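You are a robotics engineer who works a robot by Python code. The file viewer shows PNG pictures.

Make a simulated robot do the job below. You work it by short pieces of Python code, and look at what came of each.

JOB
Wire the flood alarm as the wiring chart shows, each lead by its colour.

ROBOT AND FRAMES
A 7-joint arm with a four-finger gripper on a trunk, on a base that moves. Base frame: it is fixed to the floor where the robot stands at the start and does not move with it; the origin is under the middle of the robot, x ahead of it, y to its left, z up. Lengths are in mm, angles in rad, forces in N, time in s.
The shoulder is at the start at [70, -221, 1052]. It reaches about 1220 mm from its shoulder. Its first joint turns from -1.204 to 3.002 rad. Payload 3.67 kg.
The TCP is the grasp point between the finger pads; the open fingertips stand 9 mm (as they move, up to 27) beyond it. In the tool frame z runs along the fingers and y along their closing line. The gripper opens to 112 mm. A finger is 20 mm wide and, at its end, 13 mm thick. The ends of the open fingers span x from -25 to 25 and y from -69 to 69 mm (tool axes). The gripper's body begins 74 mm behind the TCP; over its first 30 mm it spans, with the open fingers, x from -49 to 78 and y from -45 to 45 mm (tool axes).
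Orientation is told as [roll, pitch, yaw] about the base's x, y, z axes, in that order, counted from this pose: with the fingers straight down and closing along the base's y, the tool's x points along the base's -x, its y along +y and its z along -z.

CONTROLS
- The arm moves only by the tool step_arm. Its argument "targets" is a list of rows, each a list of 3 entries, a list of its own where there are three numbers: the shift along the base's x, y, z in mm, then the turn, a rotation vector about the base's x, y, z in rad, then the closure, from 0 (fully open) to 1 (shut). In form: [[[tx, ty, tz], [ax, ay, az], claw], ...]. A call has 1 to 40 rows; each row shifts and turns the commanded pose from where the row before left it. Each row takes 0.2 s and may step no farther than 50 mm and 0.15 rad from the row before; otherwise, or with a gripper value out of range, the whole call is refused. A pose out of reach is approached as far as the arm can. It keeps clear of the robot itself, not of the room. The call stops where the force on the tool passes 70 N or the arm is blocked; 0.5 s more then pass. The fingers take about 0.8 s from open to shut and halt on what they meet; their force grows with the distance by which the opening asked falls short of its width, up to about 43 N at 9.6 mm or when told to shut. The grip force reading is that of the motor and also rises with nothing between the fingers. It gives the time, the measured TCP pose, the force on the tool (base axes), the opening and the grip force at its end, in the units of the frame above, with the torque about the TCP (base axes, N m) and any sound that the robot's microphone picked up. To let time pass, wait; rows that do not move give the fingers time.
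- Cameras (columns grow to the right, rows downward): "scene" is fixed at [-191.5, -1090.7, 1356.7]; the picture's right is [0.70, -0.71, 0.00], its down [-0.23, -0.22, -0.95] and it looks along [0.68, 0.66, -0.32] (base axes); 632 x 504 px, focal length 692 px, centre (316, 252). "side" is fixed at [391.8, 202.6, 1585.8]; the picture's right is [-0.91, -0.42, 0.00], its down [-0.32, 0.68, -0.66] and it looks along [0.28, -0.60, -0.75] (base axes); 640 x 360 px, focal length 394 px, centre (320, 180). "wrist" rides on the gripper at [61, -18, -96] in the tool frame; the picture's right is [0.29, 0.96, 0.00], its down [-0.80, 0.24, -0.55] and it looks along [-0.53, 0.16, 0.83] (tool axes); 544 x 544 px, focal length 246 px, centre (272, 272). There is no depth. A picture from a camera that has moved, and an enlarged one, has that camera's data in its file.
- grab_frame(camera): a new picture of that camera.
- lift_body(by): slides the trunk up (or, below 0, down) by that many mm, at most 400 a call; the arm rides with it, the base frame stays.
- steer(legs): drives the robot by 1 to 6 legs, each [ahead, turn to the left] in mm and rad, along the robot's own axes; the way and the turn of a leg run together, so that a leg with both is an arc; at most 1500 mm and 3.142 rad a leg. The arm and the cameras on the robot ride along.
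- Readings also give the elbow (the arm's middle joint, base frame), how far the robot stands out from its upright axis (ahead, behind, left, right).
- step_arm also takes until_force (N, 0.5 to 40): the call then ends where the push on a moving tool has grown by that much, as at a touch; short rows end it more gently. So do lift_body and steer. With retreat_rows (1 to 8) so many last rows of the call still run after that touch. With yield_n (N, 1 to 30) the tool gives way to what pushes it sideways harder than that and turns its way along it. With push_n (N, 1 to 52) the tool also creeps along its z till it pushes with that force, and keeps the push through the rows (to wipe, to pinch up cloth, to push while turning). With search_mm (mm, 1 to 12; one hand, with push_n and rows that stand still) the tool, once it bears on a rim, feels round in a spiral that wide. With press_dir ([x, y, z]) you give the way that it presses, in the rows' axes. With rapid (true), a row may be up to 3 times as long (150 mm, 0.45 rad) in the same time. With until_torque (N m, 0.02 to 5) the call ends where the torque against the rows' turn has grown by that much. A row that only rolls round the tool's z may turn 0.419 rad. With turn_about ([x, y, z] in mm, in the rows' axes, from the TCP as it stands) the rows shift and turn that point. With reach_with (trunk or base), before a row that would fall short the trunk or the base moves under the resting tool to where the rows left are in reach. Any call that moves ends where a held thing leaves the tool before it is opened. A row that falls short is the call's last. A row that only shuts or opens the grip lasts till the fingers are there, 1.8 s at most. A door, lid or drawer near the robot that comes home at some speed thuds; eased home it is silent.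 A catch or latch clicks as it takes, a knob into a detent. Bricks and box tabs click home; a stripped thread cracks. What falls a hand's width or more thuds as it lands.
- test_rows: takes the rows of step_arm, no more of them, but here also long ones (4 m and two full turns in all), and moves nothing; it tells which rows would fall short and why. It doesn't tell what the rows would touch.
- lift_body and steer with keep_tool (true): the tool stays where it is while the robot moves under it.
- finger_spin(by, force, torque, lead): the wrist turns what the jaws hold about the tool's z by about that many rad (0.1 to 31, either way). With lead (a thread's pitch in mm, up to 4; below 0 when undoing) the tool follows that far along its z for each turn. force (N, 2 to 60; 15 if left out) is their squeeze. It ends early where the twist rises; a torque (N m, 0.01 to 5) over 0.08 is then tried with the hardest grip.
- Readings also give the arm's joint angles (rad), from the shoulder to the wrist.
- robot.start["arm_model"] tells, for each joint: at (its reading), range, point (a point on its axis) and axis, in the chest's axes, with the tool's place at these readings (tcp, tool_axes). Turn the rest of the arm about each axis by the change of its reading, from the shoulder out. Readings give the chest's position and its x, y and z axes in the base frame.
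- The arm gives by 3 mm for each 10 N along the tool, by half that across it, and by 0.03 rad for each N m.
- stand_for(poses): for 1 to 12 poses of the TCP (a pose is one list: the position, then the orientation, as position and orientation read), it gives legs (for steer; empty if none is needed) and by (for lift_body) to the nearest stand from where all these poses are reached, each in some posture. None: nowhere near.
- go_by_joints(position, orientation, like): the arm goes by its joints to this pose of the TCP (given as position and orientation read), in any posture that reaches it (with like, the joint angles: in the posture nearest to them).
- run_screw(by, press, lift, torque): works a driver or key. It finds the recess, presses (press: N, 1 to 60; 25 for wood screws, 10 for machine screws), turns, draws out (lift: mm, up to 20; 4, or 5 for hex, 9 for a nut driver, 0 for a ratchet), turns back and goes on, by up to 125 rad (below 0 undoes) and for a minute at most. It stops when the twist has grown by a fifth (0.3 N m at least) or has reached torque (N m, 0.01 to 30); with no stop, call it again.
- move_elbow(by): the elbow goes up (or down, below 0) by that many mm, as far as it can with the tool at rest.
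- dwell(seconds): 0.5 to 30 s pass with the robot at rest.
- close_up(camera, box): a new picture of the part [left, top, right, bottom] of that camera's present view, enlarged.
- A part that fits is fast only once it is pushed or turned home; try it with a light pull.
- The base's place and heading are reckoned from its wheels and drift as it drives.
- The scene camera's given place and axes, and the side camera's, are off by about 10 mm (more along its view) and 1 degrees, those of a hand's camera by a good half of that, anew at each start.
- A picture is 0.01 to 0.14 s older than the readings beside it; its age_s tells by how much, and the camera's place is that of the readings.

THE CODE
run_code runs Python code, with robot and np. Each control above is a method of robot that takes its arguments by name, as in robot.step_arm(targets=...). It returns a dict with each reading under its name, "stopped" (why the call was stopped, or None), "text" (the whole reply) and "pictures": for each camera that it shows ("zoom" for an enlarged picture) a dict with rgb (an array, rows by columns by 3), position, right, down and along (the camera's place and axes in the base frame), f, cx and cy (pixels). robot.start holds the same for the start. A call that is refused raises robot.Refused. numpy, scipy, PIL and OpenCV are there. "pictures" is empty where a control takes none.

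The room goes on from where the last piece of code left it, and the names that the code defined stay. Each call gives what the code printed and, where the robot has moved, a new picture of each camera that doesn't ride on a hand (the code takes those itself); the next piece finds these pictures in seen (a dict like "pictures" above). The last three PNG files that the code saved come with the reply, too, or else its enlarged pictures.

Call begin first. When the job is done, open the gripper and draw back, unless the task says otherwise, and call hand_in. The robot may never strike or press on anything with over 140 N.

Request:
begin()

```text
The code runs in /workdir/runs/start0.
time_s: 0.0
position: [427.0, -597.1, 1194.7]
orientation: [0.002, -0.003, 0.002]
ft_force: [-1.1, 0.4, 0.8]
moment: [0.0, -0.02, 0.02]
grip_width: 112.0
gripper_force: 0.0
joint angles: [2.96, -0.087, -0.963, 1.925, 0.215, -1.19, -1.033]
elbow: [183.1, -206.0, 1559.1]
trunk travel left (down, up): [-500.0, 340.0]
robot x, y, heading: [-1.8, -3.6, 0.002]
stands out: [489.0, 280.0, 300.0, 675.0]
chest position: [0.0, -0.4, 1051.5]
chest axes: [[1.0, 0.0, -0.0001], [0.0, 1.0, 0.0004], [0.0001, -0.0004, 1.0]]
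at 0 s; pictures: scene, side
```

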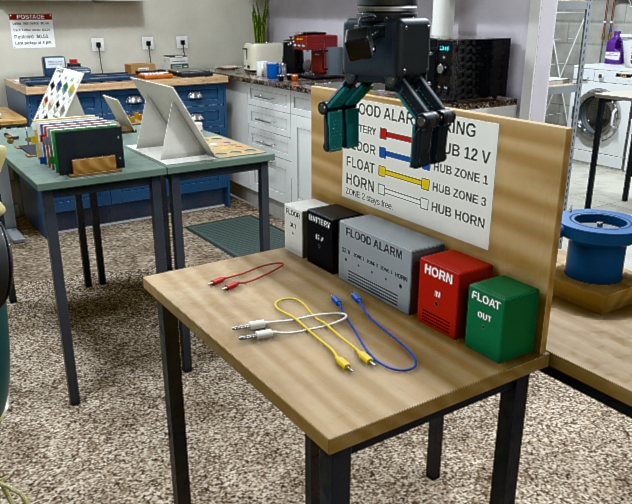

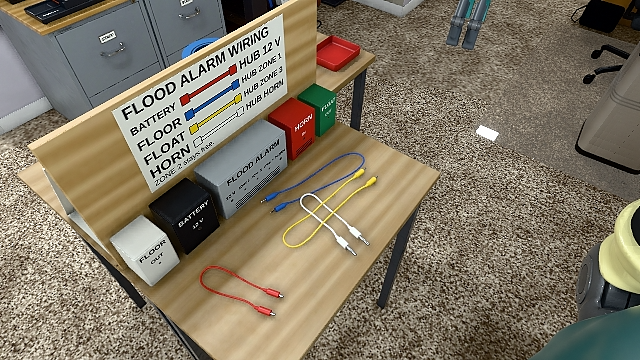

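```python
from PIL import Image
import json
print(robot.start.keys())
print(robot.start['arm_model'])
def sv(p,name):
    Image.fromarray(p['rgb']).save(name)
r=robot.close_up(camera='side',box=[100,10,350,200]); sv(r['pictures']['zoom'],'a.png')
r=robot.close_up(camera='side',box=[180,130,400,330]); sv(r['pictures']['zoom'],'b.png')
r=robot.close_up(camera='scene',box=[270,180,550,390]); sv(r['pictures']['zoom'],'c.png')
print({k:v for k,v in r['pictures']['zoom'].items() if k!='rgb'}, r['pictures']['zoom']['rgb'].shape)
```

```text
dict_keys(['stopped', 'text', 'time_s', 'position', 'orientation', 'ft_force', 'moment', 'grip_width', 'gripper_force', 'joint angles', 'elbow', 'trunk travel left (down, up)', 'robot x, y, heading', 'stands out', 'chest position', 'chest axes', 'pictures', 'arm_model'])
{'at': [2.96008, -0.08674, -0.9636, 1.92457, 0.21502, -1.19049, -1.03289], 'range': [[-1.15192, 2.96706], [-0.40143, 2.56563], [-2.56563, 2.56563], [0.03491, 2.51327], [-2.86234, 2.86234], [-2.00713, 2.00713], [-3.00197, 3.00197]], 'point': [[69.9, -135.7, 0.1], [69.9, -221.1, 0.2], [97.9, -207.5, 153.0], [184.4, -205.7, 508.5], [271.0, -335.6, 484.8], [426.4, -595.9, 364.0], [426.5, -595.9, 309.0]], 'axis': [[0.0, -1.0, 0.0004], [0.9836, -0.0001, -0.1805], [0.1798, 0.0871, 0.9798], [0.7988, 0.5684, -0.1971], [0.4762, -0.7976, -0.3702], [-0.8588, -0.5123, -0.0011], [0.0015, -0.0004, -1.0]], 'slides': [False, False, False, False, False, False, False], 'tcp': [426.7, -596.0, 142.5], 'tool_axes': [[-1.0, 0.0001, -0.0015], [0.0001, 1.0, -0.0004], [0.0015, -0.0004, -1.0]]}
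{'position': array([ -191.5, -1090.7,  1356.7]), 'right': array([ 0.7011, -0.7131,  0.    ]), 'down': array([-0.2287, -0.2249, -0.9472]), 'along': array([ 0.6754,  0.664 , -0.3208]), 'f': 1562.8, 'cx': 103.8, 'cy': 177.5, 'age_s': 0.064} (504, 632, 3)
at 0 s; pictures: a.png, b.png, c.png
```

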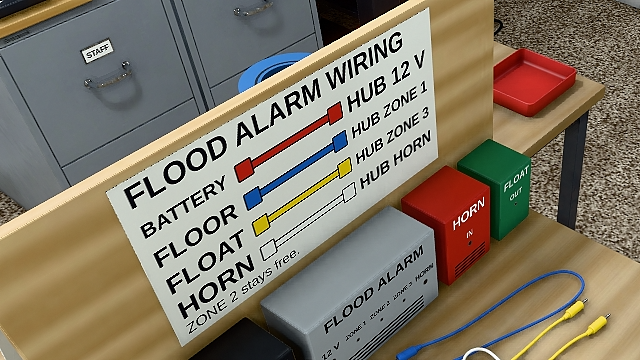

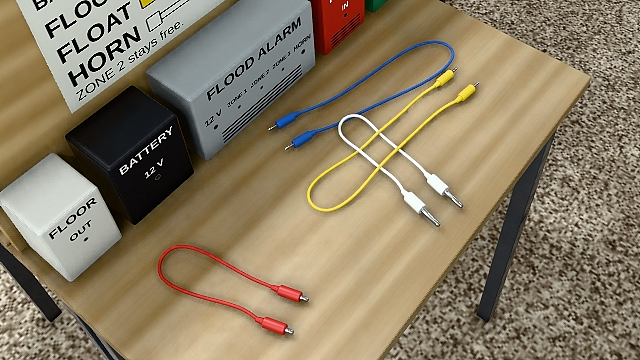

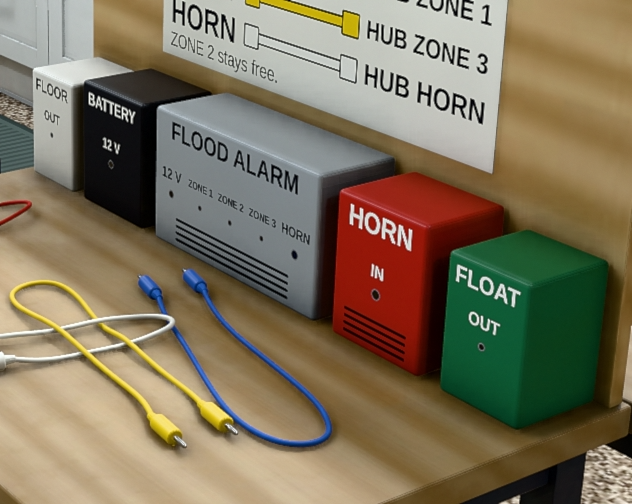

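```python
from scipy.spatial.transform import Rotation as Rot
import cv2
def ray(p,u,v):
    d=np.array(p['along'])+np.array(p['right'])*(u-p['cx'])/p['f']+np.array(p['down'])*(v-p['cy'])/p['f']
    return np.array(p['position'],float), d/np.linalg.norm(d)
def tri(obs):
    A=np.zeros((3,3));b=np.zeros(3);rs=[]
    for p,u,v in obs:
        o,d=ray(p,u,v);M=np.eye(3)-np.outer(d,d);A+=M;b+=M@o;rs.append((o,M))
    x=np.linalg.solve(A,b)
    return x,[round(float(np.linalg.norm(M@(x-o))),2) for o,M in rs]
def proj(p,x):
    d=np.array(x,float)-p['position'];z=d@p['along']
    return np.array([p['cx']+p['f']*(d@p['right'])/z,p['cy']+p['f']*(d@p['down'])/z])
def onz(p,u,v,z):
    o,d=ray(p,u,v);return o+d*(z-o[2])/d[2]
np.set_printoptions(precision=3,suppress=True)
S=robot.start['pictures']['scene'];D=robot.start['pictures']['side']
zc=r['pictures']['zoom']
zb=robot.close_up(camera='side',box=[180,130,400,330])['pictures']['zoom']
zb=robot.close_up(camera='side',box=[180,130,400,330])['pictures']['zoom']
for n,a,b in [('floor',(52,135),(86,239)),('batt',(111,165),(157,177)),('12v',(171,194),(216,127)),('z1',(199,208),(240,114)),('z2',(230,223),(262,101)),('z3',(261,238),(282,89)),('horn',(294,255),(302,77)),
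 ('y1',(186,446),(478,84)),('y2',(237,432),(458,68))]:
    print(n,*tri([(zc,*a),(zb,*b)]))
for n,a,b in [('corner',(331,441),(440,172)),('red1',(209,284),(284,297)),('red2',(222,290),(275,315)),('w1',(233,328),(356,255)),('w2',(239,338),(368,245)),('hornbox',(436,311),(300,132)),('float',(483,334),(326,115))]:
    print(n,*tri([(S,*a),(D,*b)]))
for u,v in [(144,278),(549,353),(331,441)]:print(onz(S,u,v,750))
```

```text
floor [834.823 -15.755 901.914] [5.7, 5.7]
batt [ 816.166 -116.022  898.441] [6.03, 6.03]
12v [ 796.93  -209.156  896.85 ] [5.47, 5.47]
z1 [ 788.254 -246.002  892.107] [1.27, 1.27]
z2 [ 781.177 -283.666  886.884] [2.79, 2.79]
z3 [ 774.375 -319.929  881.975] [6.57, 6.57]
horn [ 766.779 -357.809  876.704] [10.09, 10.09]
y1 [ 536.436 -462.735  841.534] [7.41, 7.41]
y2 [ 572.532 -477.543  844.165] [7.16, 7.16]
corner [ 394.345 -555.716  829.087] [10.85, 10.85]
red1 [579.1   -61.534 869.091] [18.51, 18.51]
red2 [603.311 -44.08  835.557] [0.88, 0.88]
w1 [ 498.869 -222.095  848.972] [10.19, 10.19]
w2 [ 484.114 -257.063  847.077] [10.8, 10.8]
hornbox [ 755.127 -471.194  887.65 ] [19.53, 19.53]
float [ 730.677 -575.464  882.437] [13.81, 13.81]
[647.216 326.929 750.   ]
[ 969.067 -573.543  750.   ]
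[ 466.315 -475.82   750.   ]
at 0 s; pictures: 005_zoom.png, 006_zoom.png
```

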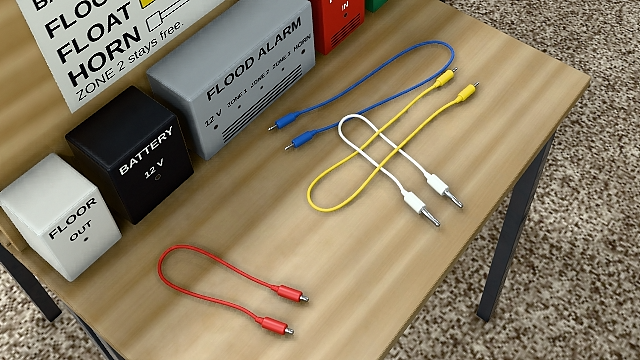

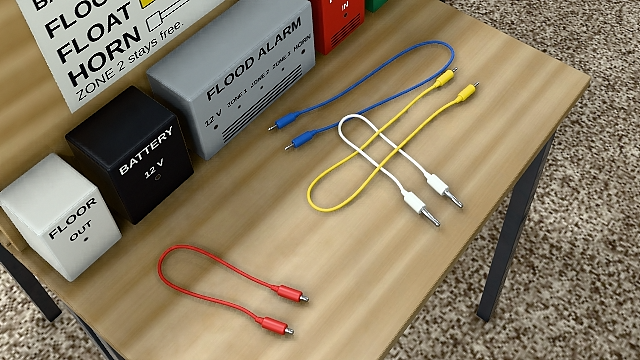

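```python
r=robot.grab_frame(camera='wrist');W=r['pictures']['wrist'];sv(W,'a.png')
print({k:v for k,v in W.items() if k!='rgb'})
r=robot.close_up(camera='scene',box=[300,20,490,180]); sv(r['pictures']['zoom'],'b.png')
r=robot.close_up(camera='side',box=[410,0,530,68]); sv(r['pictures']['zoom'],'c.png')
```

```text
{'position': array([ 365.2, -616.2, 1290.2]), 'right': array([-0.287,  0.958,  0.   ]), 'down': array([0.796, 0.239, 0.556]), 'along': array([ 0.532,  0.16 , -0.831]), 'f': 245.5, 'cx': 272.0, 'cy': 272.0, 'age_s': 0.032}
at 0 s; pictures: a.png, b.png, c.png
```

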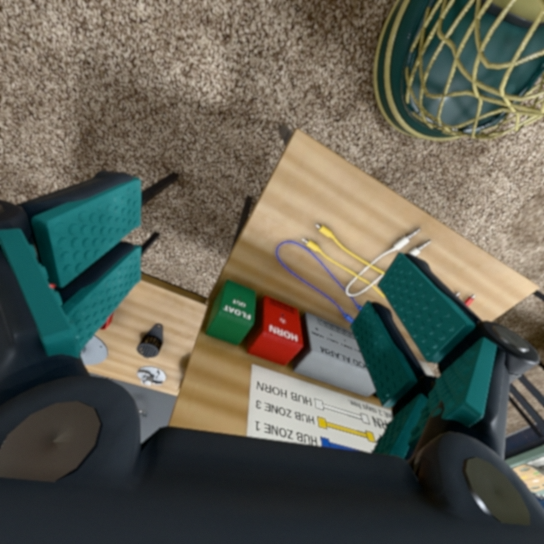

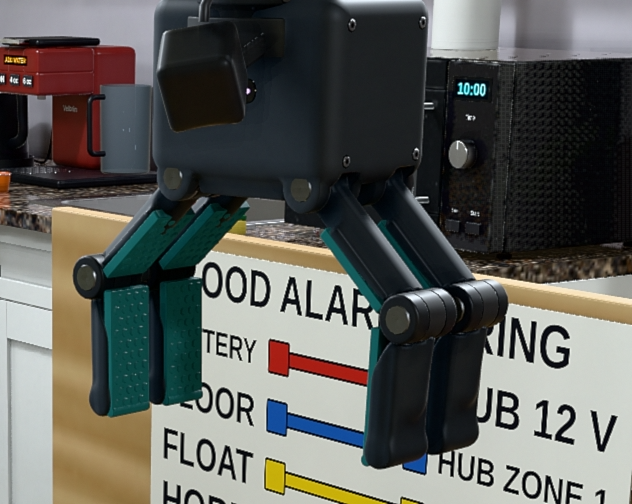

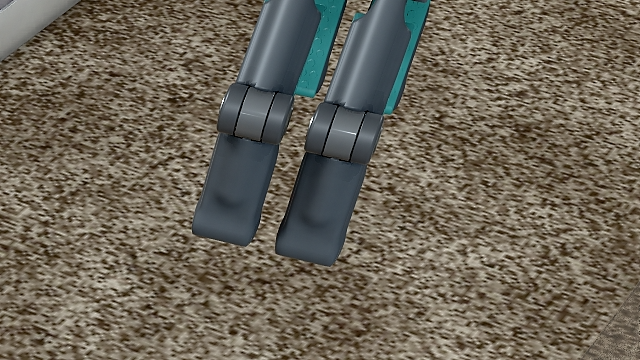

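```python
R0=np.diag([-1.,1,-1])
def RofO(o): return Rot.from_euler('xyz',o).as_matrix()@R0
def OofR(R): return Rot.from_matrix(R@R0.T).as_euler('xyz')
def Rypr(yaw,pitch=0,roll=0): return RofO([roll,pitch,yaw])
st={'claw':0.0,'last':robot.start}
def upd(r):
    if 'position' in r: st['last']=r
    return r
def pose():
    r=st['last'];return np.array(r['position'],float),RofO(r['orientation'])
def brief(r):
    print('t',r['time_s'],'pos',r['position'],'ori',r['orientation'],'F',r['ft_force'],'M',r['moment'],'w',r['grip_width'],'gf',r['gripper_force'],'stop',r['stopped'])
def rows_to(p,R,claw=None,step=40,astep=0.12,p0=None,Rc=None):
    if p0 is None: p0,Rc=pose()
    if claw is None: claw=st['claw']
    d=np.array(p,float)-p0; rv=Rot.from_matrix(R@Rc.T).as_rotvec()
    n=int(max(1,np.ceil(np.linalg.norm(d)/step),np.ceil(np.linalg.norm(rv)/astep)))
    return [[(d/n).tolist(),(rv/n).tolist(),float(claw)] for _ in range(n)]
def go(p,R=None,claw=None,step=40,astep=0.12,q=False,**kw):
    if R is None: R=pose()[1]
    rows=rows_to(p,R,claw,step,astep)
    if claw is not None: st['claw']=claw
    while rows:
        r=upd(robot.step_arm(targets=rows[:40],**kw)); rows=rows[40:]
        if r['stopped']: break
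    if not q or r['stopped']: brief(r)
    return r
views=[]
def snap(name=None):
    r=robot.grab_frame(camera='wrist'); upd(r)
    W=r['pictures']['wrist']; W['tcp'],W['R']=pose(); views.append(W)
    if name: sv(W,name)
    return W
print(robot.test_rows(targets=[[[100,300,-100],[0,0,-0.18],0]])['text'])
r=go([527,-297,1150],Rypr(-0.18))
print(r['text']); print(r['pictures'].keys())
W=snap('a.png')
```

```text
would fall short: row 1 (row 1: the arm would meet the robot's body; short by 194.0 mm and 0.105 rad; another posture of the arm reaches the last pose; with reach_with the robot looks for a place from which the rows are in reach)
t 1.8 pos [465.2, -484.9, 1179.0] ori [-0.004, -0.002, -0.067] F [-0.1, 1.0, -0.2] M [-0.03, 0.03, 0.01] w 112.0 gf 0.0 stop None
time_s: 1.8
position: [465.2, -484.9, 1179.0]
orientation: [-0.004, -0.002, -0.067]
ft_force: [-0.1, 1.0, -0.2]
moment: [-0.03, 0.03, 0.01]
grip_width: 112.0
gripper_force: 0.0
joint angles: [2.922, -0.279, -0.874, 2.035, 0.374, -1.199, -0.929]
elbow: [203.5, -106.1, 1539.9]
out of reach, approached as far as the arm can: row 4 (row 4: the arm would meet the robot's body; short by 40.0 mm and 0.017 rad)
joints allow a turn about the tool's z of: [0.0, 0.0]
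trunk travel left (down, up): [-500.0, 340.0]
robot x, y, heading: [-1.8, -3.6, 0.002]
stands out: [528.0, 280.0, 300.0, 563.0]
chest position: [0.0, 0.0, 1051.1]
chest axes: [[1.0, 0.0001, -0.0001], [-0.0001, 1.0, 0.0], [0.0001, 0.0, 1.0]]
dict_keys([])
at 2 s; pictures: scene, side, a.png
```

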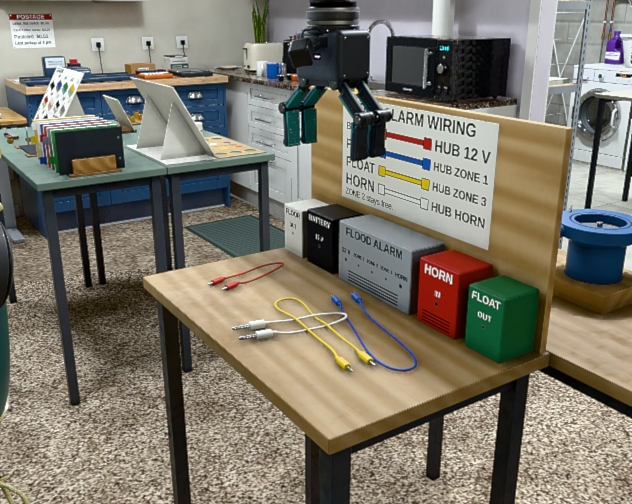

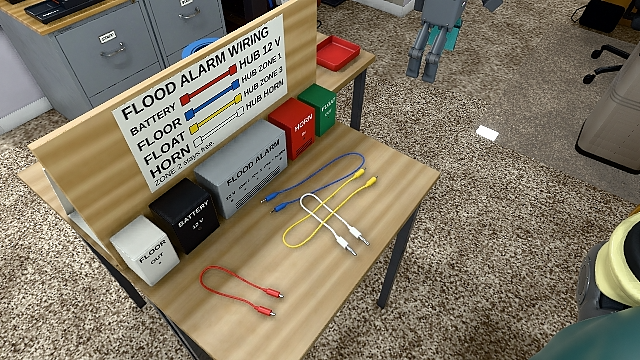

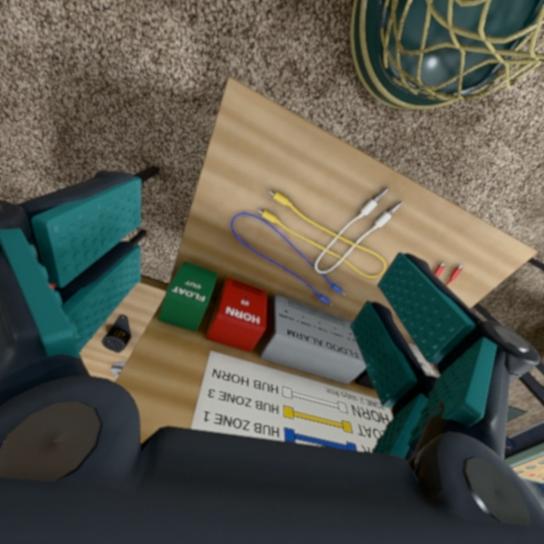

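```python
AM=robot.start['arm_model']
q0=np.array(AM['at']);PT=np.array(AM['point']);AX=np.array(AM['axis']);AX/=np.linalg.norm(AX,axis=1)[:,None];RG=np.array(AM['range'])
def fk(q,ch=np.array([0,0,1051.5])):
    R=np.eye(3);t=np.zeros(3);pts=[]
    for i in range(7):
        pts.append(R@PT[i]+t+ch)
        Ri=Rot.from_rotvec(AX[i]*(q[i]-q0[i])).as_matrix()
        t=R@(PT[i]-Ri@PT[i])+t;R=R@Ri
    return R@np.array(AM['tcp'])+t+ch,R@np.array(AM['tool_axes']).T,np.array(pts)
print(fk(st['last']['joint angles'])[0])
from scipy.optimize import least_squares
def ik(p,R,qi,ch,w=0.0):
    def f(q):
        a,b,_=fk(q,ch);return np.r_[(a-p)/100,Rot.from_matrix(b@R.T).as_rotvec(),w*(q-qi)]
    s=least_squares(f,np.clip(qi,RG[:,0]+.06,RG[:,1]-.06),bounds=(RG[:,0]+.05,RG[:,1]-.05))
    return s.x,np.linalg.norm(s.fun[:6])
rng=np.random.default_rng(0)
for hz in [1051,1250,1380]:
    print('chest',hz)
    ch=np.array([0,0,hz]);sol=[]
    for k in range(25):
        q,e=ik(np.array([650,-300,920.]),Rypr(-0.18),rng.uniform(RG[:,0],RG[:,1]),ch)
        if e<1e-3: sol.append((q,fk(q,ch)[2][3]))
    for q,e in sorted(sol,key=lambda s:s[0][0]):print(np.round(q,2),np.round(e))
print(robot.stand_for(poses=[[[500,-230,860],[0,0,-0.18]],[[800,-16,910],[0,0,-0.18]],[[700,-575,910],[0,0,-0.18]],[[560,-300,1100],[0,0,-0.18]]]))
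```

```text
[ 465.286 -483.729 1179.147]
chest 1051
[-1.1   2.08 -1.96  2.03 -1.35 -1.5   1.09] [ 329. -658. 1169.]
[ 1.2   1.    2.22  2.03  1.54  1.96 -2.01] [ 363. -643.  962.]
[ 1.2   1.    2.22  2.03 -1.61 -1.96  1.14] [ 363. -643.  962.]
[ 1.22  1.01  2.2   2.03 -1.6  -1.94  1.14] [ 362. -644.  967.]
[ 1.37  1.05  2.    2.03  1.6   1.85 -2.01] [ 354. -656. 1010.]
[ 1.39  1.05  1.99  2.03 -1.54 -1.84  1.14] [ 354. -657. 1014.]
[ 1.49  1.07  1.86  2.03  1.63  1.78 -2.01] [ 349. -661. 1039.]
[ 1.81  1.09  1.47  2.03 -1.42 -1.62  1.12] [ 337. -665. 1112.]
[ 2.04  1.06  1.19  2.03  1.78  1.5  -2.05] [ 329. -658. 1167.]
[ 2.39  0.92  0.72  2.03 -1.2  -1.26  1.02] [ 318. -621. 1276.]
[ 2.55  0.77  0.48  2.03  2.08  1.08 -2.21] [ 312. -572. 1351.]
[ 2.56  0.76  0.46  2.03 -1.05 -1.07  0.92] [ 312. -566. 1358.]
[ 2.57 -0.34 -0.44  2.03  0.73 -0.82 -0.59] [ 367.  -61. 1448.]
[ 2.57 -0.34 -0.44  2.03 -2.42  0.82  2.56] [ 366.  -63. 1450.]
[ 2.57 -0.33 -0.43  2.03 -2.43  0.81  2.57] [ 365.  -67. 1452.]
[ 2.65 -0.12 -0.25  2.03 -2.8   0.69  2.88] [ 345. -170. 1491.]
chest 1250
[-1.09  2.23 -2.43  2.02 -1.49 -1.04  1.14] [ 381. -618. 1383.]
[-1.09  2.23 -2.43  2.02 -1.49 -1.04  1.14] [ 381. -618. 1383.]
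[-1.05  2.25 -2.47  2.02 -1.47 -1.    1.13] [ 384. -611. 1396.]
[ 1.04  1.05  1.99  2.02 -1.82 -1.64  1.09] [ 326. -655. 1118.]
[ 1.19  1.07  1.81  2.02  1.37  1.56 -2.04] [ 332. -661. 1154.]
[ 1.37  1.09  1.59  2.02 -1.72 -1.47  1.12] [ 340. -664. 1196.]
[ 1.49  1.08  1.44  2.02 -1.69 -1.41  1.13] [ 345. -663. 1225.]
[ 1.54  1.08  1.38  2.02 -1.68 -1.38  1.13] [ 347. -662. 1235.]
[ 1.6   1.07  1.31  2.02  1.48  1.35 -2.01] [ 350. -661. 1248.]
[ 2.02  0.94  0.77  2.02 -1.51 -1.07  1.14] [ 377. -625. 1368.]
[ 2.15  0.83  0.57  2.02 -1.42 -0.93  1.12] [ 392. -592. 1425.]
[ 2.26 -0.26 -0.36  2.02 -2.13  0.53  2.33] [ 482. -101. 1546.]
[ 2.29 -0.19 -0.31  2.02 -2.26  0.46  2.43] [ 480. -135. 1560.]
[ 2.29 -0.18 -0.3   2.02 -2.27  0.46  2.44] [ 480. -137. 1561.]
[ 2.29 -0.18 -0.3   2.02  0.87 -0.46 -0.7 ] [ 480. -137. 1561.]
[ 2.31 -0.1  -0.24  2.02  0.68 -0.4  -0.55] [ 477. -176. 1573.]
[ 2.35  0.34  0.08  2.02  2.37  0.42 -2.43] [ 447. -391. 1568.]
chest 1380
[ 0.74  0.97  2.14  1.93 -2.03 -1.57  1.01] [ 301. -631. 1156.]
[ 1.18  1.04  1.58  1.93 -1.88 -1.33  1.11] [ 344. -650. 1267.]
[ 1.33  1.03  1.38  1.93  1.31  1.25 -2.01] [ 359. -648. 1302.]
[ 1.49  1.    1.18  1.93 -1.79 -1.16  1.16] [ 376. -641. 1341.]
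[ 1.68  0.94  0.92  1.93  1.43  1.03 -1.96] [ 400. -624. 1395.]
[ 1.69  0.94  0.91  1.93 -1.71 -1.02  1.18] [ 402. -623. 1398.]
[ 1.69  0.94  0.91  1.93 -1.71 -1.02  1.18] [ 402. -623. 1398.]
[ 1.81  0.87  0.73  1.92 -1.65 -0.91  1.2 ] [ 422. -601. 1440.]
[ 1.88  0.81  0.63  1.93  1.54  0.83 -1.94] [ 435. -584. 1465.]
[ 1.94  0.75  0.53  1.92 -1.55 -0.75  1.21] [ 449. -560. 1493.]
[ 1.98 -0.33 -0.45  1.93  1.4  -0.55 -1.08] [ 539.  -68. 1548.]
[ 2.    0.65  0.4   1.93  1.67  0.63 -1.95] [ 468. -525. 1526.]
[ 2.02  0.61  0.36  1.92 -1.44 -0.58  1.19] [ 475. -508. 1539.]
[ 2.06 -0.13 -0.26  1.92 -2.04  0.32  2.23] [ 543. -165. 1591.]
[ 2.06 -0.12 -0.25  1.92 -2.06  0.32  2.24] [ 543. -169. 1592.]
[ 2.07 -0.07 -0.21  1.92  0.95 -0.27 -0.79] [ 542. -194. 1599.]
[ 2.09  0.39  0.15  1.92 -1.15 -0.35  1.04] [ 508. -413. 1587.]
Traceback (most recent call last):
  File "code5", line 26, in <module>
    print(robot.stand_for(poses=[[[500,-230,860],[0,0,-0.18]],[[800,-16,910],[0,0,-0.18]],[[700,-575,910],[0,0,-0.18]],[[560,-300,1100],[0,0,-0.18]]]))
          ~~~~~~~~~~~~~~~^^^^^^^^^^^^^^^^^^^^^^^^^^^^^^^^^^^^^^^^^^^^^^^^^^^^^^^^^^^^^^^^^^^^^^^^^^^^^^^^^^^^^^^^^^^^^^^^^^^^^^^^^^^^^^^^^^^^^^^^^^^^^
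Refused: a pose must be a list of 6 entries
at 2 s; pictures: none, as the robot has not moved
```

```python
r=upd(robot.lift_body(by=230));brief(r)
ch=np.array(r['chest position'])
q,e=ik(np.array([530,-400,1250.]),Rypr(-0.18),np.array([2.3,0.85,0.6,2.1,-1.3,-1.1,1.1]),ch,w=0.01);print(q,e,fk(q,ch)[2][3])
try:
    r=upd(robot.go_by_joints(position=[530,-400,1250],orientation=[0,0,-0.18],like=q.tolist()));print(r['text'])
except robot.Refused as e: print(e)
```

```text
t 5.1 pos [465.8, -485.0, 1407.7] ori [-0.002, -0.002, -0.067] F [-0.9, 0.4, 0.6] M [0.02, 0.01, 0.02] w 112.0 gf 0.0 stop None
[ 2.75   1.263  0.678  2.179 -1.185 -1.62   0.958] 4.0300061320640084e-05 [ 165.266 -711.771 1434.14 ]
time_s: 11.8
position: [531.2, -401.4, 1248.9]
orientation: [0.001, -0.001, -0.18]
ft_force: [-0.4, 0.4, 0.4]
moment: [-0.02, -0.04, 0.03]
grip_width: 112.0
gripper_force: 0.1
joint angles: [2.69, 1.285, 0.747, 2.18, -1.203, -1.644, 0.965]
elbow: [172.1, -712.0, 1422.8]
trunk travel left (down, up): [-730.0, 110.0]
robot x, y, heading: [-1.8, -3.6, 0.002]
stands out: [588.0, 280.0, 300.0, 807.0]
chest position: [-0.5, -1.4, 1282.9]
chest axes: [[1.0, 0.0, -0.0001], [0.0, 1.0, 0.0007], [0.0001, -0.0007, 1.0]]
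at 12 s; pictures: scene, side
```

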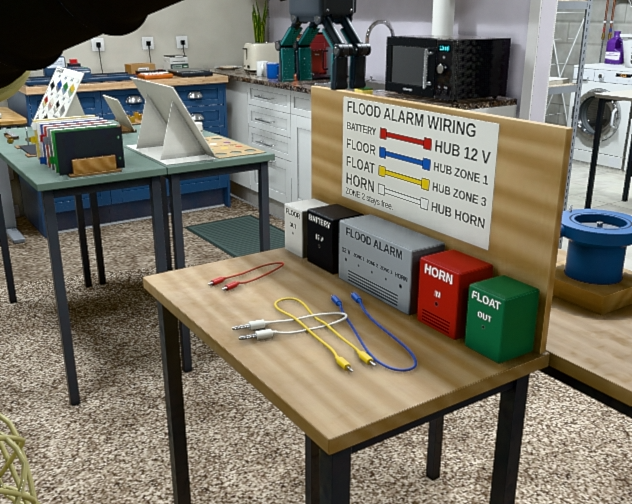

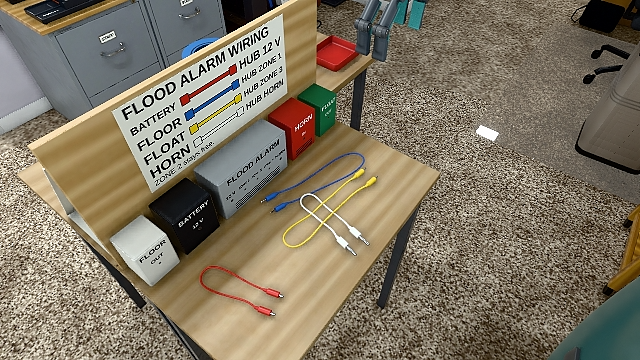

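```python
def zoom(cam,box,name=None):
    r=robot.close_up(camera=cam,box=[int(round(b)) for b in box]);Z=r['pictures']['zoom'];Z['tcp'],Z['R']=pose();Z['cam']=cam
    if name: sv(Z,name)
    return Z
r=go([600,-480,1000],Rypr(-0.18));print(r['joint angles'],r['elbow']);V1=snap('a.png')
r=go([640,-280,1000],Rypr(-0.18));print(r['joint angles'],r['elbow']);V2=snap('b.png')
r=go([680,-80,1000],Rypr(-0.18));print(r['joint angles'],r['elbow']);V3=snap('c.png')
```

```text
t 13.6 pos [598.2, -476.3, 996.9] ori [0.0, 0.002, -0.178] F [-0.3, -0.4, 0.2] M [-0.01, -0.03, -0.02] w 112.0 gf 0.0 stop None
[2.334, 1.288, 0.559, 2.032, -1.511, -1.248, 0.81] [209.3, -715.5, 1371.8]
t 15.4 pos [639.6, -282.7, 1005.8] ori [-0.003, -0.001, -0.179] F [-1.2, 0.7, -0.1] M [0.01, -0.02, 0.03] w 112.0 gf 0.0 stop None
[2.157, 0.895, 0.71, 2.066, -1.415, -1.082, 1.155] [372.2, -613.4, 1449.0]
t 17.1 pos [681.5, -79.5, 999.1] ori [0.0, 0.001, -0.18] F [0.1, -0.6, 0.8] M [0.01, -0.01, 0.02] w 112.0 gf 0.1 stop None
[2.021, 0.515, 0.874, 1.93, -1.325, -1.026, 1.388] [498.6, -453.0, 1462.8]
at 17 s; pictures: scene, side, a.png, b.png, c.png
```

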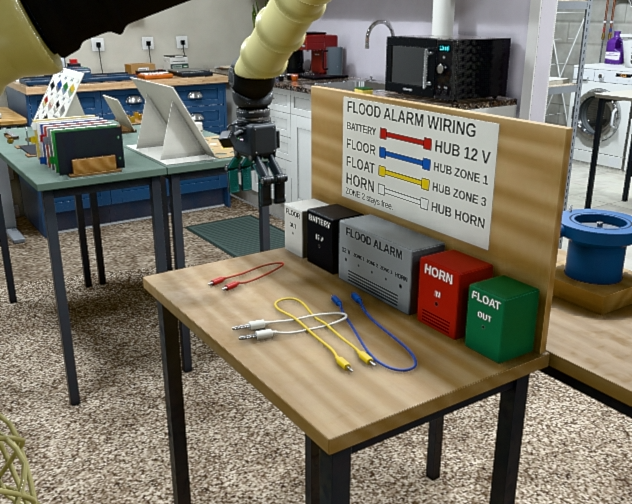

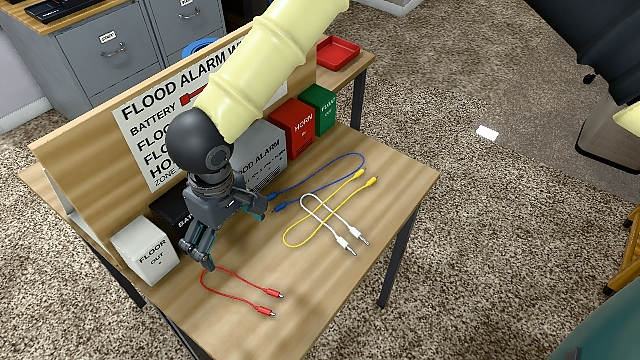

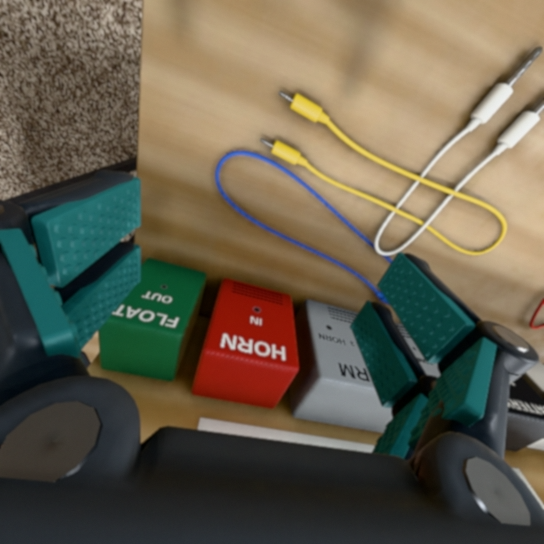

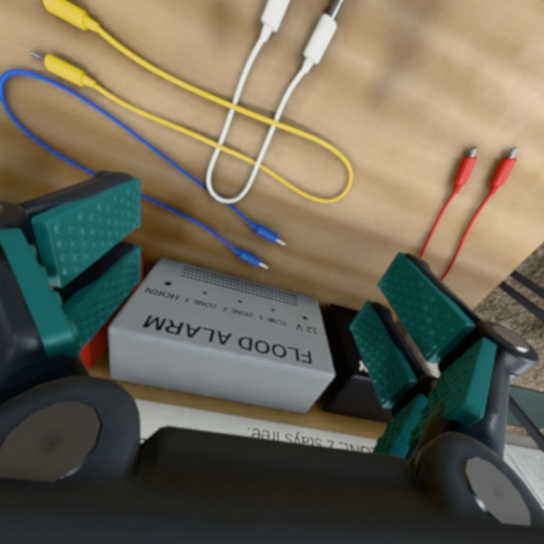

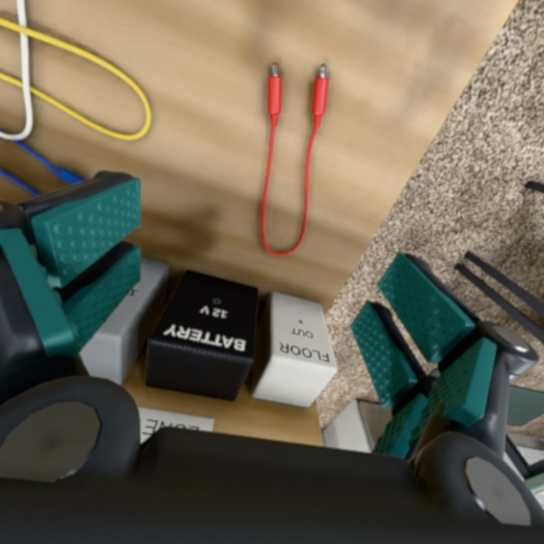

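```python
print(pose(), V3['tcp'],V2['tcp'],V1['tcp'])
def settle(t=0.5):
    r=upd(robot.dwell(seconds=t));return r
r=go([600,-290,960],Rypr(-0.18));brief(settle());V4=snap('a.png')
zoom('wrist',[150,100,370,320],'b.png')
zoom('scene',[260,280,370,370],'c.png');
```

```text
(array([681.5, -79.5, 999.1]), array([[-0.984,  0.179, -0.001],
       [ 0.179,  0.984,  0.   ],
       [ 0.001, -0.   , -1.   ]])) [681.5 -79.5 999.1] [ 639.6 -282.7 1005.8] [ 598.2 -476.3  996.9]
t 18.8 pos [599.3, -292.8, 958.8] ori [0.003, -0.002, -0.176] F [0.1, -0.7, -1.0] M [0.04, 0.01, 0.0] w 112.0 gf 0.0 stop None
t 19.3 pos [600.1, -291.7, 959.5] ori [-0.001, 0.0, -0.178] F [-0.3, -0.3, -0.3] M [0.0, -0.01, -0.04] w 112.0 gf 0.0 stop None
at 19 s; pictures: scene, side, a.png, b.png, c.png
```

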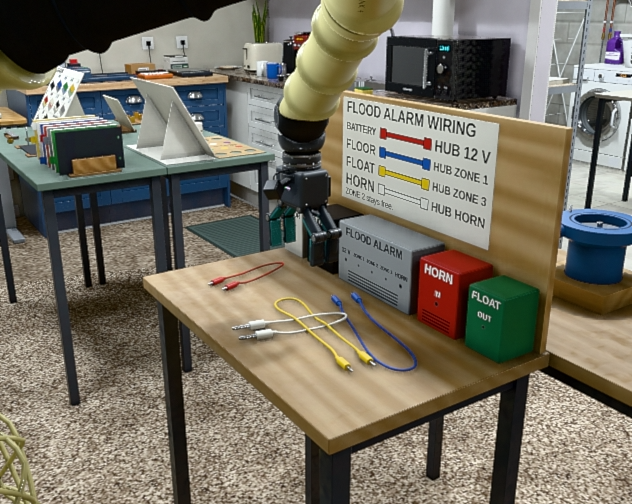

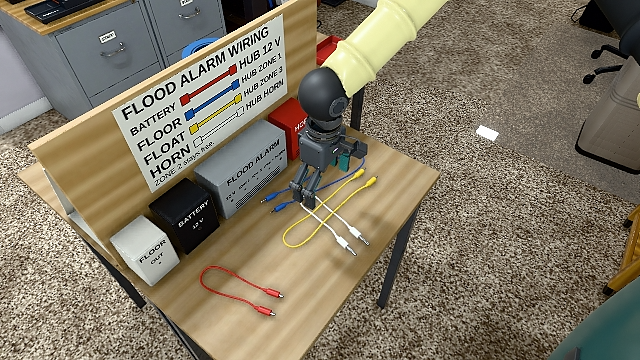

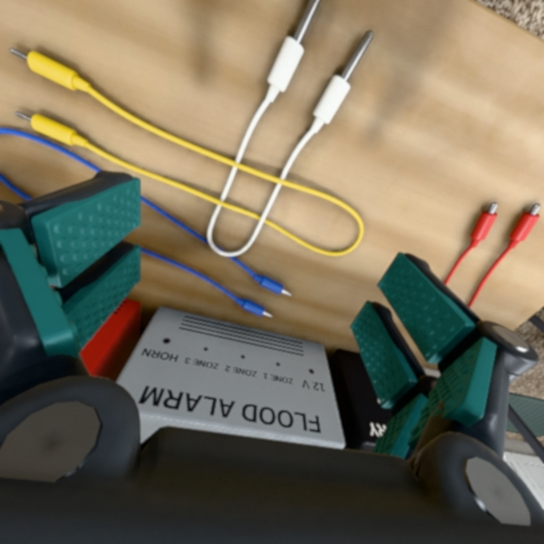

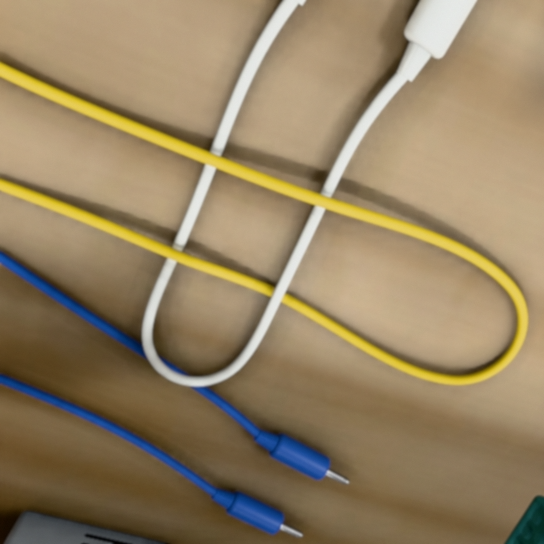

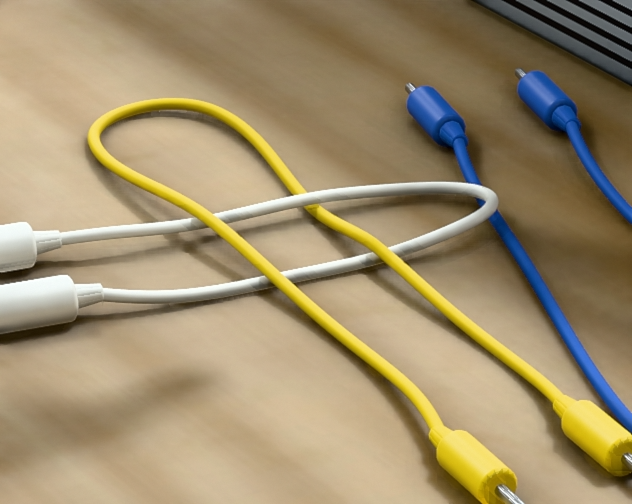

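```python
obs0={'float':[(V1,164,287),(S,483,334)],'horn':[(V1,257,310),(S,436,311)],'hhorn':[(V1,329,328),(V2,168,284),(V4,166,341)],
'z3':[(V2,205,292),(V4,205,349)],'z2':[(V2,240,301),(V4,243,356)],'z1':[(V2,273,309),(V4,278,364)],'h12':[(V2,305,318),(V4,311,371)],'batt':[(V3,217,301),(S,319,253)],'floor':[(V3,301,321),(S,293,240)]}
L={}
for k,o in obs0.items():
    L[k],e=tri(o);print(k,L[k],e)
o={'yo':[(V1,280,94),(V4,11,50)],'yi':[(V1,263,141),(V2,31,53),(V4,16,113)],'bo':[(V2,286,244),(V4,291,294)],'bi':[(V2,268,268),(V4,272,317)],'r1':[(V2,474,147),(V3,275,63),(V4,495,203)],'r2':[(V2,515,148),(V3,324,65),(V4,538,204)]}
for k,oo in o.items(): print(k,*tri(oo))
```

```text
float [ 705.385 -581.549  883.552] [1.93, 1.93]
horn [ 724.333 -478.926  885.89 ] [2.42, 2.42]
hhorn [ 753.768 -387.635  878.419] [0.15, 0.54, 0.65]
z3 [ 754.971 -344.984  884.533] [0.37, 0.37]
z2 [ 766.052 -305.127  881.521] [0.97, 0.97]
z1 [ 770.528 -265.794  885.268] [1.1, 1.1]
h12 [ 783.887 -225.073  881.677] [0.83, 0.83]
batt [ 798.59  -128.231  888.267] [2.02, 2.02]
floor [815.417 -31.548 891.298] [1.95, 1.95]
yo [ 522.955 -479.292  831.881] [0.19, 0.19]
yi [ 560.834 -490.672  834.379] [0.41, 0.48, 0.16]
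bo [ 709.445 -257.356  835.846] [0.83, 0.83]
bi [ 742.915 -275.506  840.829] [0.9, 0.9]
r1 [585.39  -89.45  833.672] [1.33, 0.94, 1.69]
r2 [581.905 -48.927 833.001] [1.08, 1.09, 1.46]
at 19 s; pictures: none, as the robot has not moved
```

```python
gm=np.zeros((544,544),np.uint8)
cv2.fillPoly(gm,[np.array([(0,195),(100,165),(148,172),(148,285),(90,350),(90,372),(145,405),(150,425),(375,445),(385,410),(345,325),(375,275),(400,245),(440,270),(480,312),(544,335),(544,544),(0,544)])],1)
def visible(W,x,m=12):
    if (np.array(x)-W['position'])@W['along']<20: return False
    u,v=proj(W,x)
    return m<u<544-m and m<v<544-m and not gm[int(v),int(u)]
def zoom_at(cam,P,x,half=45,name=None):
    u,v=proj(P,x);h,w=P['rgb'].shape[:2]
    hx=half*w/max(w,h);hy=half*h/max(w,h)
    u=np.clip(u,hx,w-hx);v=np.clip(v,hy,h-hy)
    return zoom(cam,[u-hx,v-hy,u+hx,v+hy],name)
cal=[]
def calview(p,R):
    go(p,R,q=True);settle(0.8);W=snap();n=[]
    for k,x in L.items():
        if visible(W,x):
            Z=zoom_at('wrist',W,x);cal.append((k,Z,len(views)-1));n.append(k)
    print(W['tcp'],OofR(W['R']),n,st['last']['joint angles'])
    return W
calview([600,-470,960],Rypr(-0.18))
calview([600,-450,950],Rypr(0.6,-0.3))
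calview([610,-400,940],Rypr(-0.5,-0.45))
calview([630,-290,940],Rypr(-0.18,-0.45))
calview([670,-280,950],Rypr(-0.18,0.15))
calview([680,-200,960],Rypr(0.7,0))
calview([680,-100,940],Rypr(-0.18,-0.3))
calview([690,-100,960],Rypr(-1.1,0))
def montage(ims,cols,name,labels=None):
    h,w=ims[0].shape[:2];rows=(len(ims)+cols-1)//cols
    M=np.zeros((rows*h,cols*w,3),np.uint8)
    for i,im in enumerate(ims):
        im=im.copy()
        if labels: cv2.putText(im,str(labels[i]),(2,12),0,0.45,(255,0,255),1)
        M[i//cols*h:i//cols*h+h,i%cols*w:i%cols*w+w]=im
    Image.fromarray(M).save(name)
def crop(Z,x,h=70):
    u,v=proj(Z,x);return cv2.getRectSubPix(Z['rgb'],(2*h,2*h),(float(u),float(v)))
montage([crop(Z,L[k]) for k,Z,_ in cal],8,'a.png',[f'{i} {c[0]}' for i,c in enumerate(cal)])
```

```text
[ 599.6 -469.4  960.8] [ 0.005  0.    -0.186] ['float', 'horn', 'hhorn'] [2.292, 1.237, 0.501, 2.026, -1.531, -1.138, 0.845]
[ 600.4 -450.2  948.4] [-0.002 -0.304  0.6  ] ['hhorn', 'z3', 'z2', 'z1', 'h12', 'batt', 'floor'] [2.332, 1.405, 0.478, 2.112, -1.67, -0.92, 0.066]
[ 610.5 -397.7  940.5] [ 0.003 -0.451 -0.499] ['horn', 'hhorn', 'h12'] [2.072, 1.19, 0.639, 2.257, -2.232, -1.126, 1.744]
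[ 629.6 -293.3  941.3] [-0.002 -0.446 -0.182] ['hhorn', 'z3', 'z2', 'z1', 'h12'] [2.019, 0.995, 0.688, 2.271, -2.234, -1.019, 1.663]
[ 670.5 -278.7  949.8] [ 0.001  0.147 -0.177] ['hhorn', 'z3', 'z2', 'z1', 'h12'] [1.983, 0.831, 0.771, 1.89, -1.292, -1.107, 1.018]
[ 679.9 -199.8  960.2] [-0.003  0.003  0.695] ['z2', 'batt', 'floor'] [1.963, 0.738, 0.845, 1.96, -1.452, -1.054, 0.389]
[678.9 -99.4 939.5] [ 0.001 -0.297 -0.176] ['batt', 'floor'] [1.902, 0.569, 0.878, 2.063, -1.901, -1.021, 1.756]
[ 691.2 -100.5  959.5] [-0.003 -0.003 -1.1  ] ['hhorn', 'z3', 'z2', 'z1', 'h12', 'batt', 'floor'] [1.855, 0.6, 0.995, 1.902, -1.47, -1.115, 2.309]
at 41 s; pictures: scene, side, a.png
```

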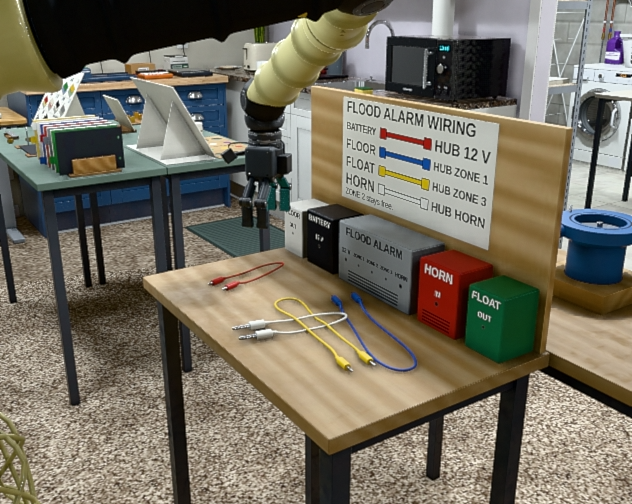

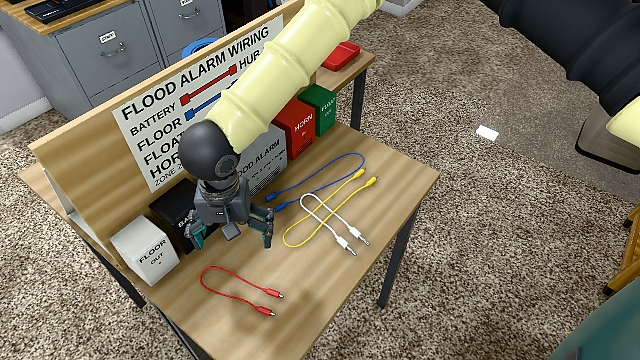

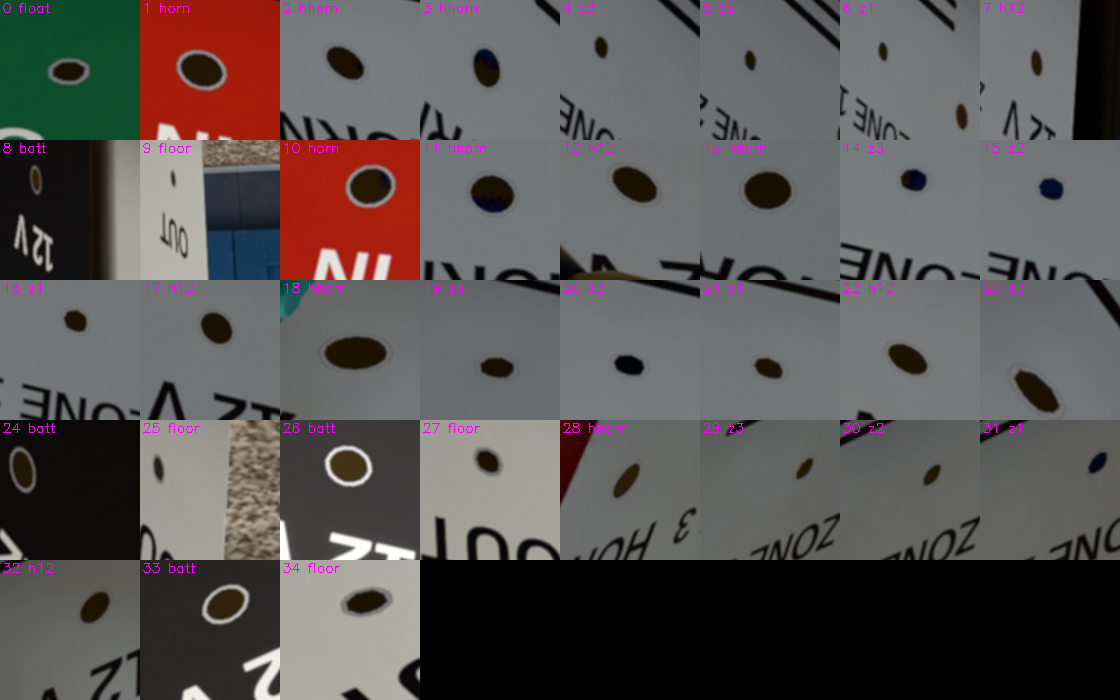

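```python
pk=[(69,71),(201,70),(345,63),(487,68),(601,47),(750,60),(883,51),(1036,63),(36,180),(173,179),(371,186),(492,194),(635,184),(767,190),(914,180),(1051,188),(76,321),(216,328),(355,353),(497,368),(629,365),(768,368),(908,359),(1037,391),(23,469),(159,468),(348,466),(488,461),(626,480),(805,468),(932,475),(1098,462),(95,607),(225,604),(366,601)]
OB=[]
def addpk(cs,pk,cols=8):
    for i,((k,Z,vi),p) in enumerate(zip(cs,pk)):
        if p is None: continue
        uv=proj(Z,L[k])+np.array(p)-np.array([140*(i%cols),140*(i//cols)])-69.5
        OB.append((k,Z,uv,vi))
addpk(cal,pk)
cal=[]
calview([630,-480,950],Rypr(-1.2,-0.1))
calview([590,-540,935],Rypr(-0.18,-0.45))
calview([620,-590,950],Rypr(0.6,0))
go([520,-560,1100],Rypr(-0.18));settle()
for cam,P in [('scene',S),('side',D)]:
    for k,x in L.items():
        Z=zoom_at(cam,P,x,half=53);cal.append((k,Z,cam))
montage([crop(Z,L[k],70) for k,Z,_ in cal],8,'a.png',[f'{i} {c[0]}' for i,c in enumerate(cal)])
```

```text
[ 626.1 -481.1  952.3] [ 0.002 -0.1   -1.198] ['float', 'horn', 'hhorn'] [2.061, 1.255, 0.754, 1.984, -1.676, -1.223, 1.904]
[ 592.4 -539.3  935.9] [ 0.001 -0.447 -0.183] ['float', 'horn'] [2.135, 1.606, 0.689, 2.145, -2.122, -1.009, 0.902]
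[ 619.  -589.3  948.4] [ 0.    -0.005  0.601] ['float', 'horn', 'hhorn', 'z3', 'z2'] [2.145, 1.386, 0.688, 1.826, -1.55, -1.236, -0.211]
t 52.4 pos [524.1, -561.2, 1100.0] ori [-0.002, 0.003, -0.178] F [-0.5, 0.9, 0.3] M [0.02, 0.03, 0.0] w 112.0 gf 0.0 stop None
at 53 s; pictures: scene, side, a.png
```

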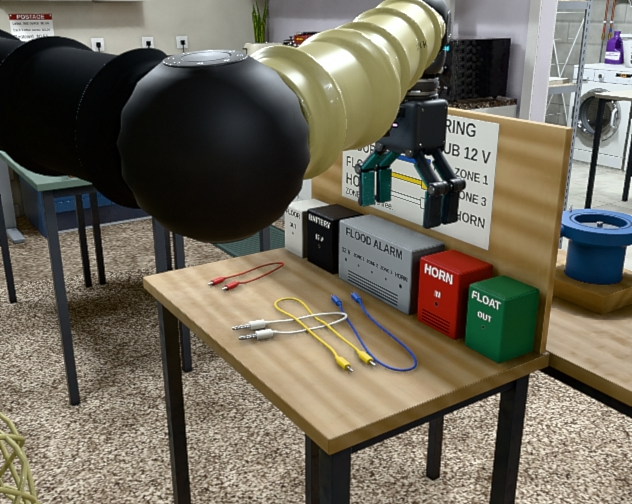

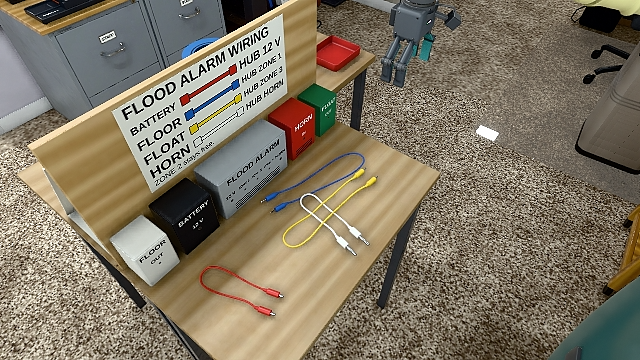

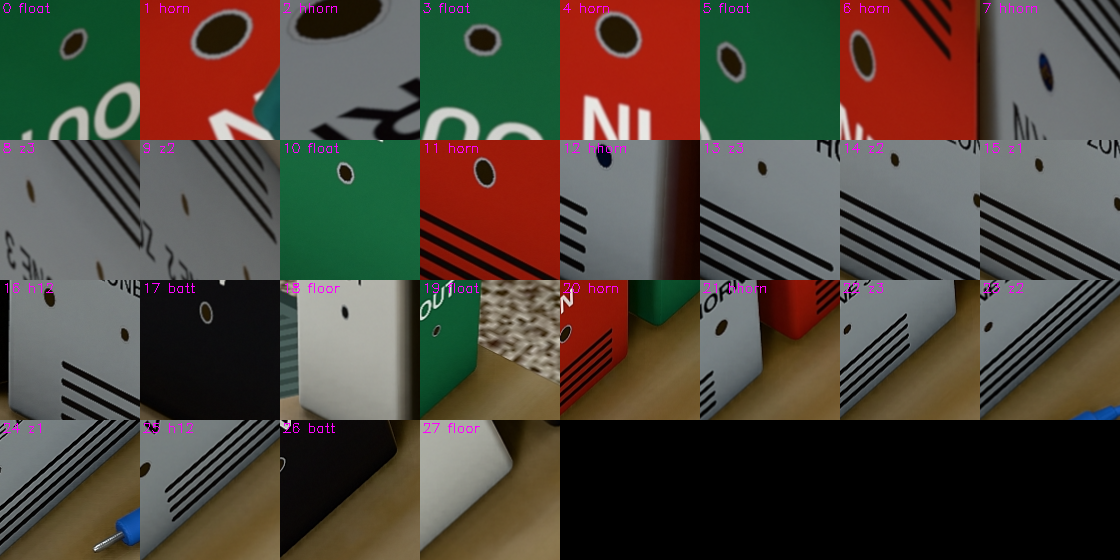

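```python
pk=[(74,44),(221,34),None,(482,40),(618,34),(731,62),(862,55),(1046,72),(30,190),(185,204),(345,173),(485,172),(604,158),(762,168),(895,160),(1039,165),(49,298),(206,312),(345,312),(436,331),(566,333),(721,328),(847,329),(988,327),None,(144,469),(280,464),None]
addpk(cal,pk)
def camR(P): 
    M=np.array([P['right'],P['down'],P['along']]).T;u,_,vt=np.linalg.svd(M);return u@vt
def corr(P,c,dv=None):
    Rc=camR(P);Q=dict(P)
    pos=np.array(P['position'])+Rc@c[:3];Rn=Rc@Rot.from_rotvec(c[3:6]).as_matrix()
    if dv is not None:
        Rd=Rot.from_rotvec(dv[3:]).as_matrix();pos=Rd@(pos-P['tcp'])+P['tcp']+dv[:3];Rn=Rd@Rn
    Q['position']=pos;Q['right'],Q['down'],Q['along']=Rn.T
    return Q
keys=list(L)
def bundle(OB,L0):
    keys=list(L0);vis=sorted({o[3] for o in OB if not isinstance(o[3],str)})
    n=len(keys)
    def un(x):
        return dict(wrist=x[:6],scene=x[6:12],side=x[12:18]),dict(zip(keys,x[18:18+3*n].reshape(-1,3))),dict(zip(vis,x[18+3*n:].reshape(-1,6)))
    def f(x):
        C,X,DV=un(x);res=[]
        for k,Z,uv,vi in OB:
            Q=corr(Z,C[Z['cam']],DV.get(vi));res+=list((proj(Q,X[k])-uv)/1.0)
        res+=list(C['wrist']/np.array([5,5,5,.01,.01,.01]))
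        for c in ['scene','side']: res+=list(C[c]/np.array([10,10,20,.02,.02,.02]))
        for v in vis: res+=list(DV[v]/np.array([.3,.3,.3,.0015,.0015,.0015]))
        return np.array(res)
    x0=np.r_[np.zeros(18),np.concatenate([L0[k] for k in keys]),np.zeros(6*len(vis))]
    sc=np.r_[[1,1,1,.005,.005,.005]*3,np.ones(3*n),[1,1,1,.005,.005,.005]*len(vis)]
    s=least_squares(f,x0,x_scale=sc,loss='soft_l1',f_scale=2)
    cov=np.linalg.inv(s.jac.T@s.jac)
    return un(s.x),s.fun[:2*len(OB)].reshape(-1,2),un(np.sqrt(np.diag(cov)))
(C,X,DV),res,sd=bundle(OB,L)
np.set_printoptions(precision=4)
print(C);print(sd[0]['wrist'])
for k in X:print(k,X[k],sd[1][k])
for v in DV:print(v,DV[v])
print(np.round(np.linalg.norm(res,axis=1),1))
```

```text
{'wrist': array([ 3.4625, -2.2269,  5.861 ,  0.0052,  0.0015,  0.0058]), 'scene': array([ 1.997 ,  3.7208, 15.9734, -0.0159,  0.0037,  0.0018]), 'side': array([ 8.4822,  0.9113, -0.7073, -0.0154,  0.0113, -0.0099])}
[0.4813 0.5804 0.5936 0.0013 0.0017 0.0011]
float [ 710.622  -581.186   870.2543] [0.3588 0.3295 0.8195]
horn [ 733.4488 -476.4748  870.1697] [0.3032 0.3104 0.7996]
hhorn [ 753.4833 -384.3549  870.1028] [0.2918 0.32   0.7465]
z3 [ 762.4799 -343.22    870.0698] [0.2893 0.3296 0.7506]
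z2 [ 771.2793 -302.2416  870.1718] [0.2918 0.3248 0.7536]
z1 [ 780.2015 -261.1257  870.2226] [0.3154 0.3417 0.7696]
h12 [ 789.093  -220.039   870.3633] [0.3349 0.3414 0.7801]
batt [ 808.8842 -126.7067  870.9101] [0.4464 0.3423 0.8344]
floor [830.8749 -24.3908 871.0471] [0.6627 0.405  0.9239]
5 [-0.2519  0.2475 -0.0196  0.0003  0.0007  0.001 ]
6 [-0.1057 -0.2189 -0.1387 -0.0001  0.0006  0.0009]
7 [-0.1933  0.2165 -0.5483  0.0004  0.0021  0.0001]
8 [ 0.2993  0.0801  0.3197 -0.0001 -0.0016  0.0005]
9 [-0.33   -0.207   0.1155 -0.0008  0.0004 -0.0005]
10 [ 0.4239  0.2705  0.0577  0.0008 -0.001   0.0003]
11 [ 0.0814  0.072  -0.3988  0.      0.0011 -0.0004]
12 [-0.2841 -0.2617  0.3383 -0.0014 -0.0002 -0.0006]
13 [ 0.3917 -0.1691  0.2448 -0.0001 -0.0015 -0.0003]
14 [ 0.0814 -0.041  -0.0251  0.0001 -0.0001 -0.0004]
15 [-0.0333  0.0171 -0.0533 -0.0004  0.0003 -0.0004]
[0.5 0.7 0.4 0.9 0.1 0.1 0.2 0.3 0.2 0.6 0.4 1.4 0.3 0.4 0.1 0.8 0.6 0.1
 0.7 0.1 0.3 0.8 0.1 0.4 0.4 0.1 1.9 1.7 0.4 0.  0.5 0.3 0.2 1.5 0.7 0.4
 0.9 0.4 0.5 0.1 0.5 0.5 0.5 0.5 0.3 0.8 1.6 0.8 0.2 0.4 0.6 0.1 0.4 0.3
 1.3 0.5 0.2 0.8 0.4 0.5]
at 53 s; pictures: none, as the robot has not moved
```

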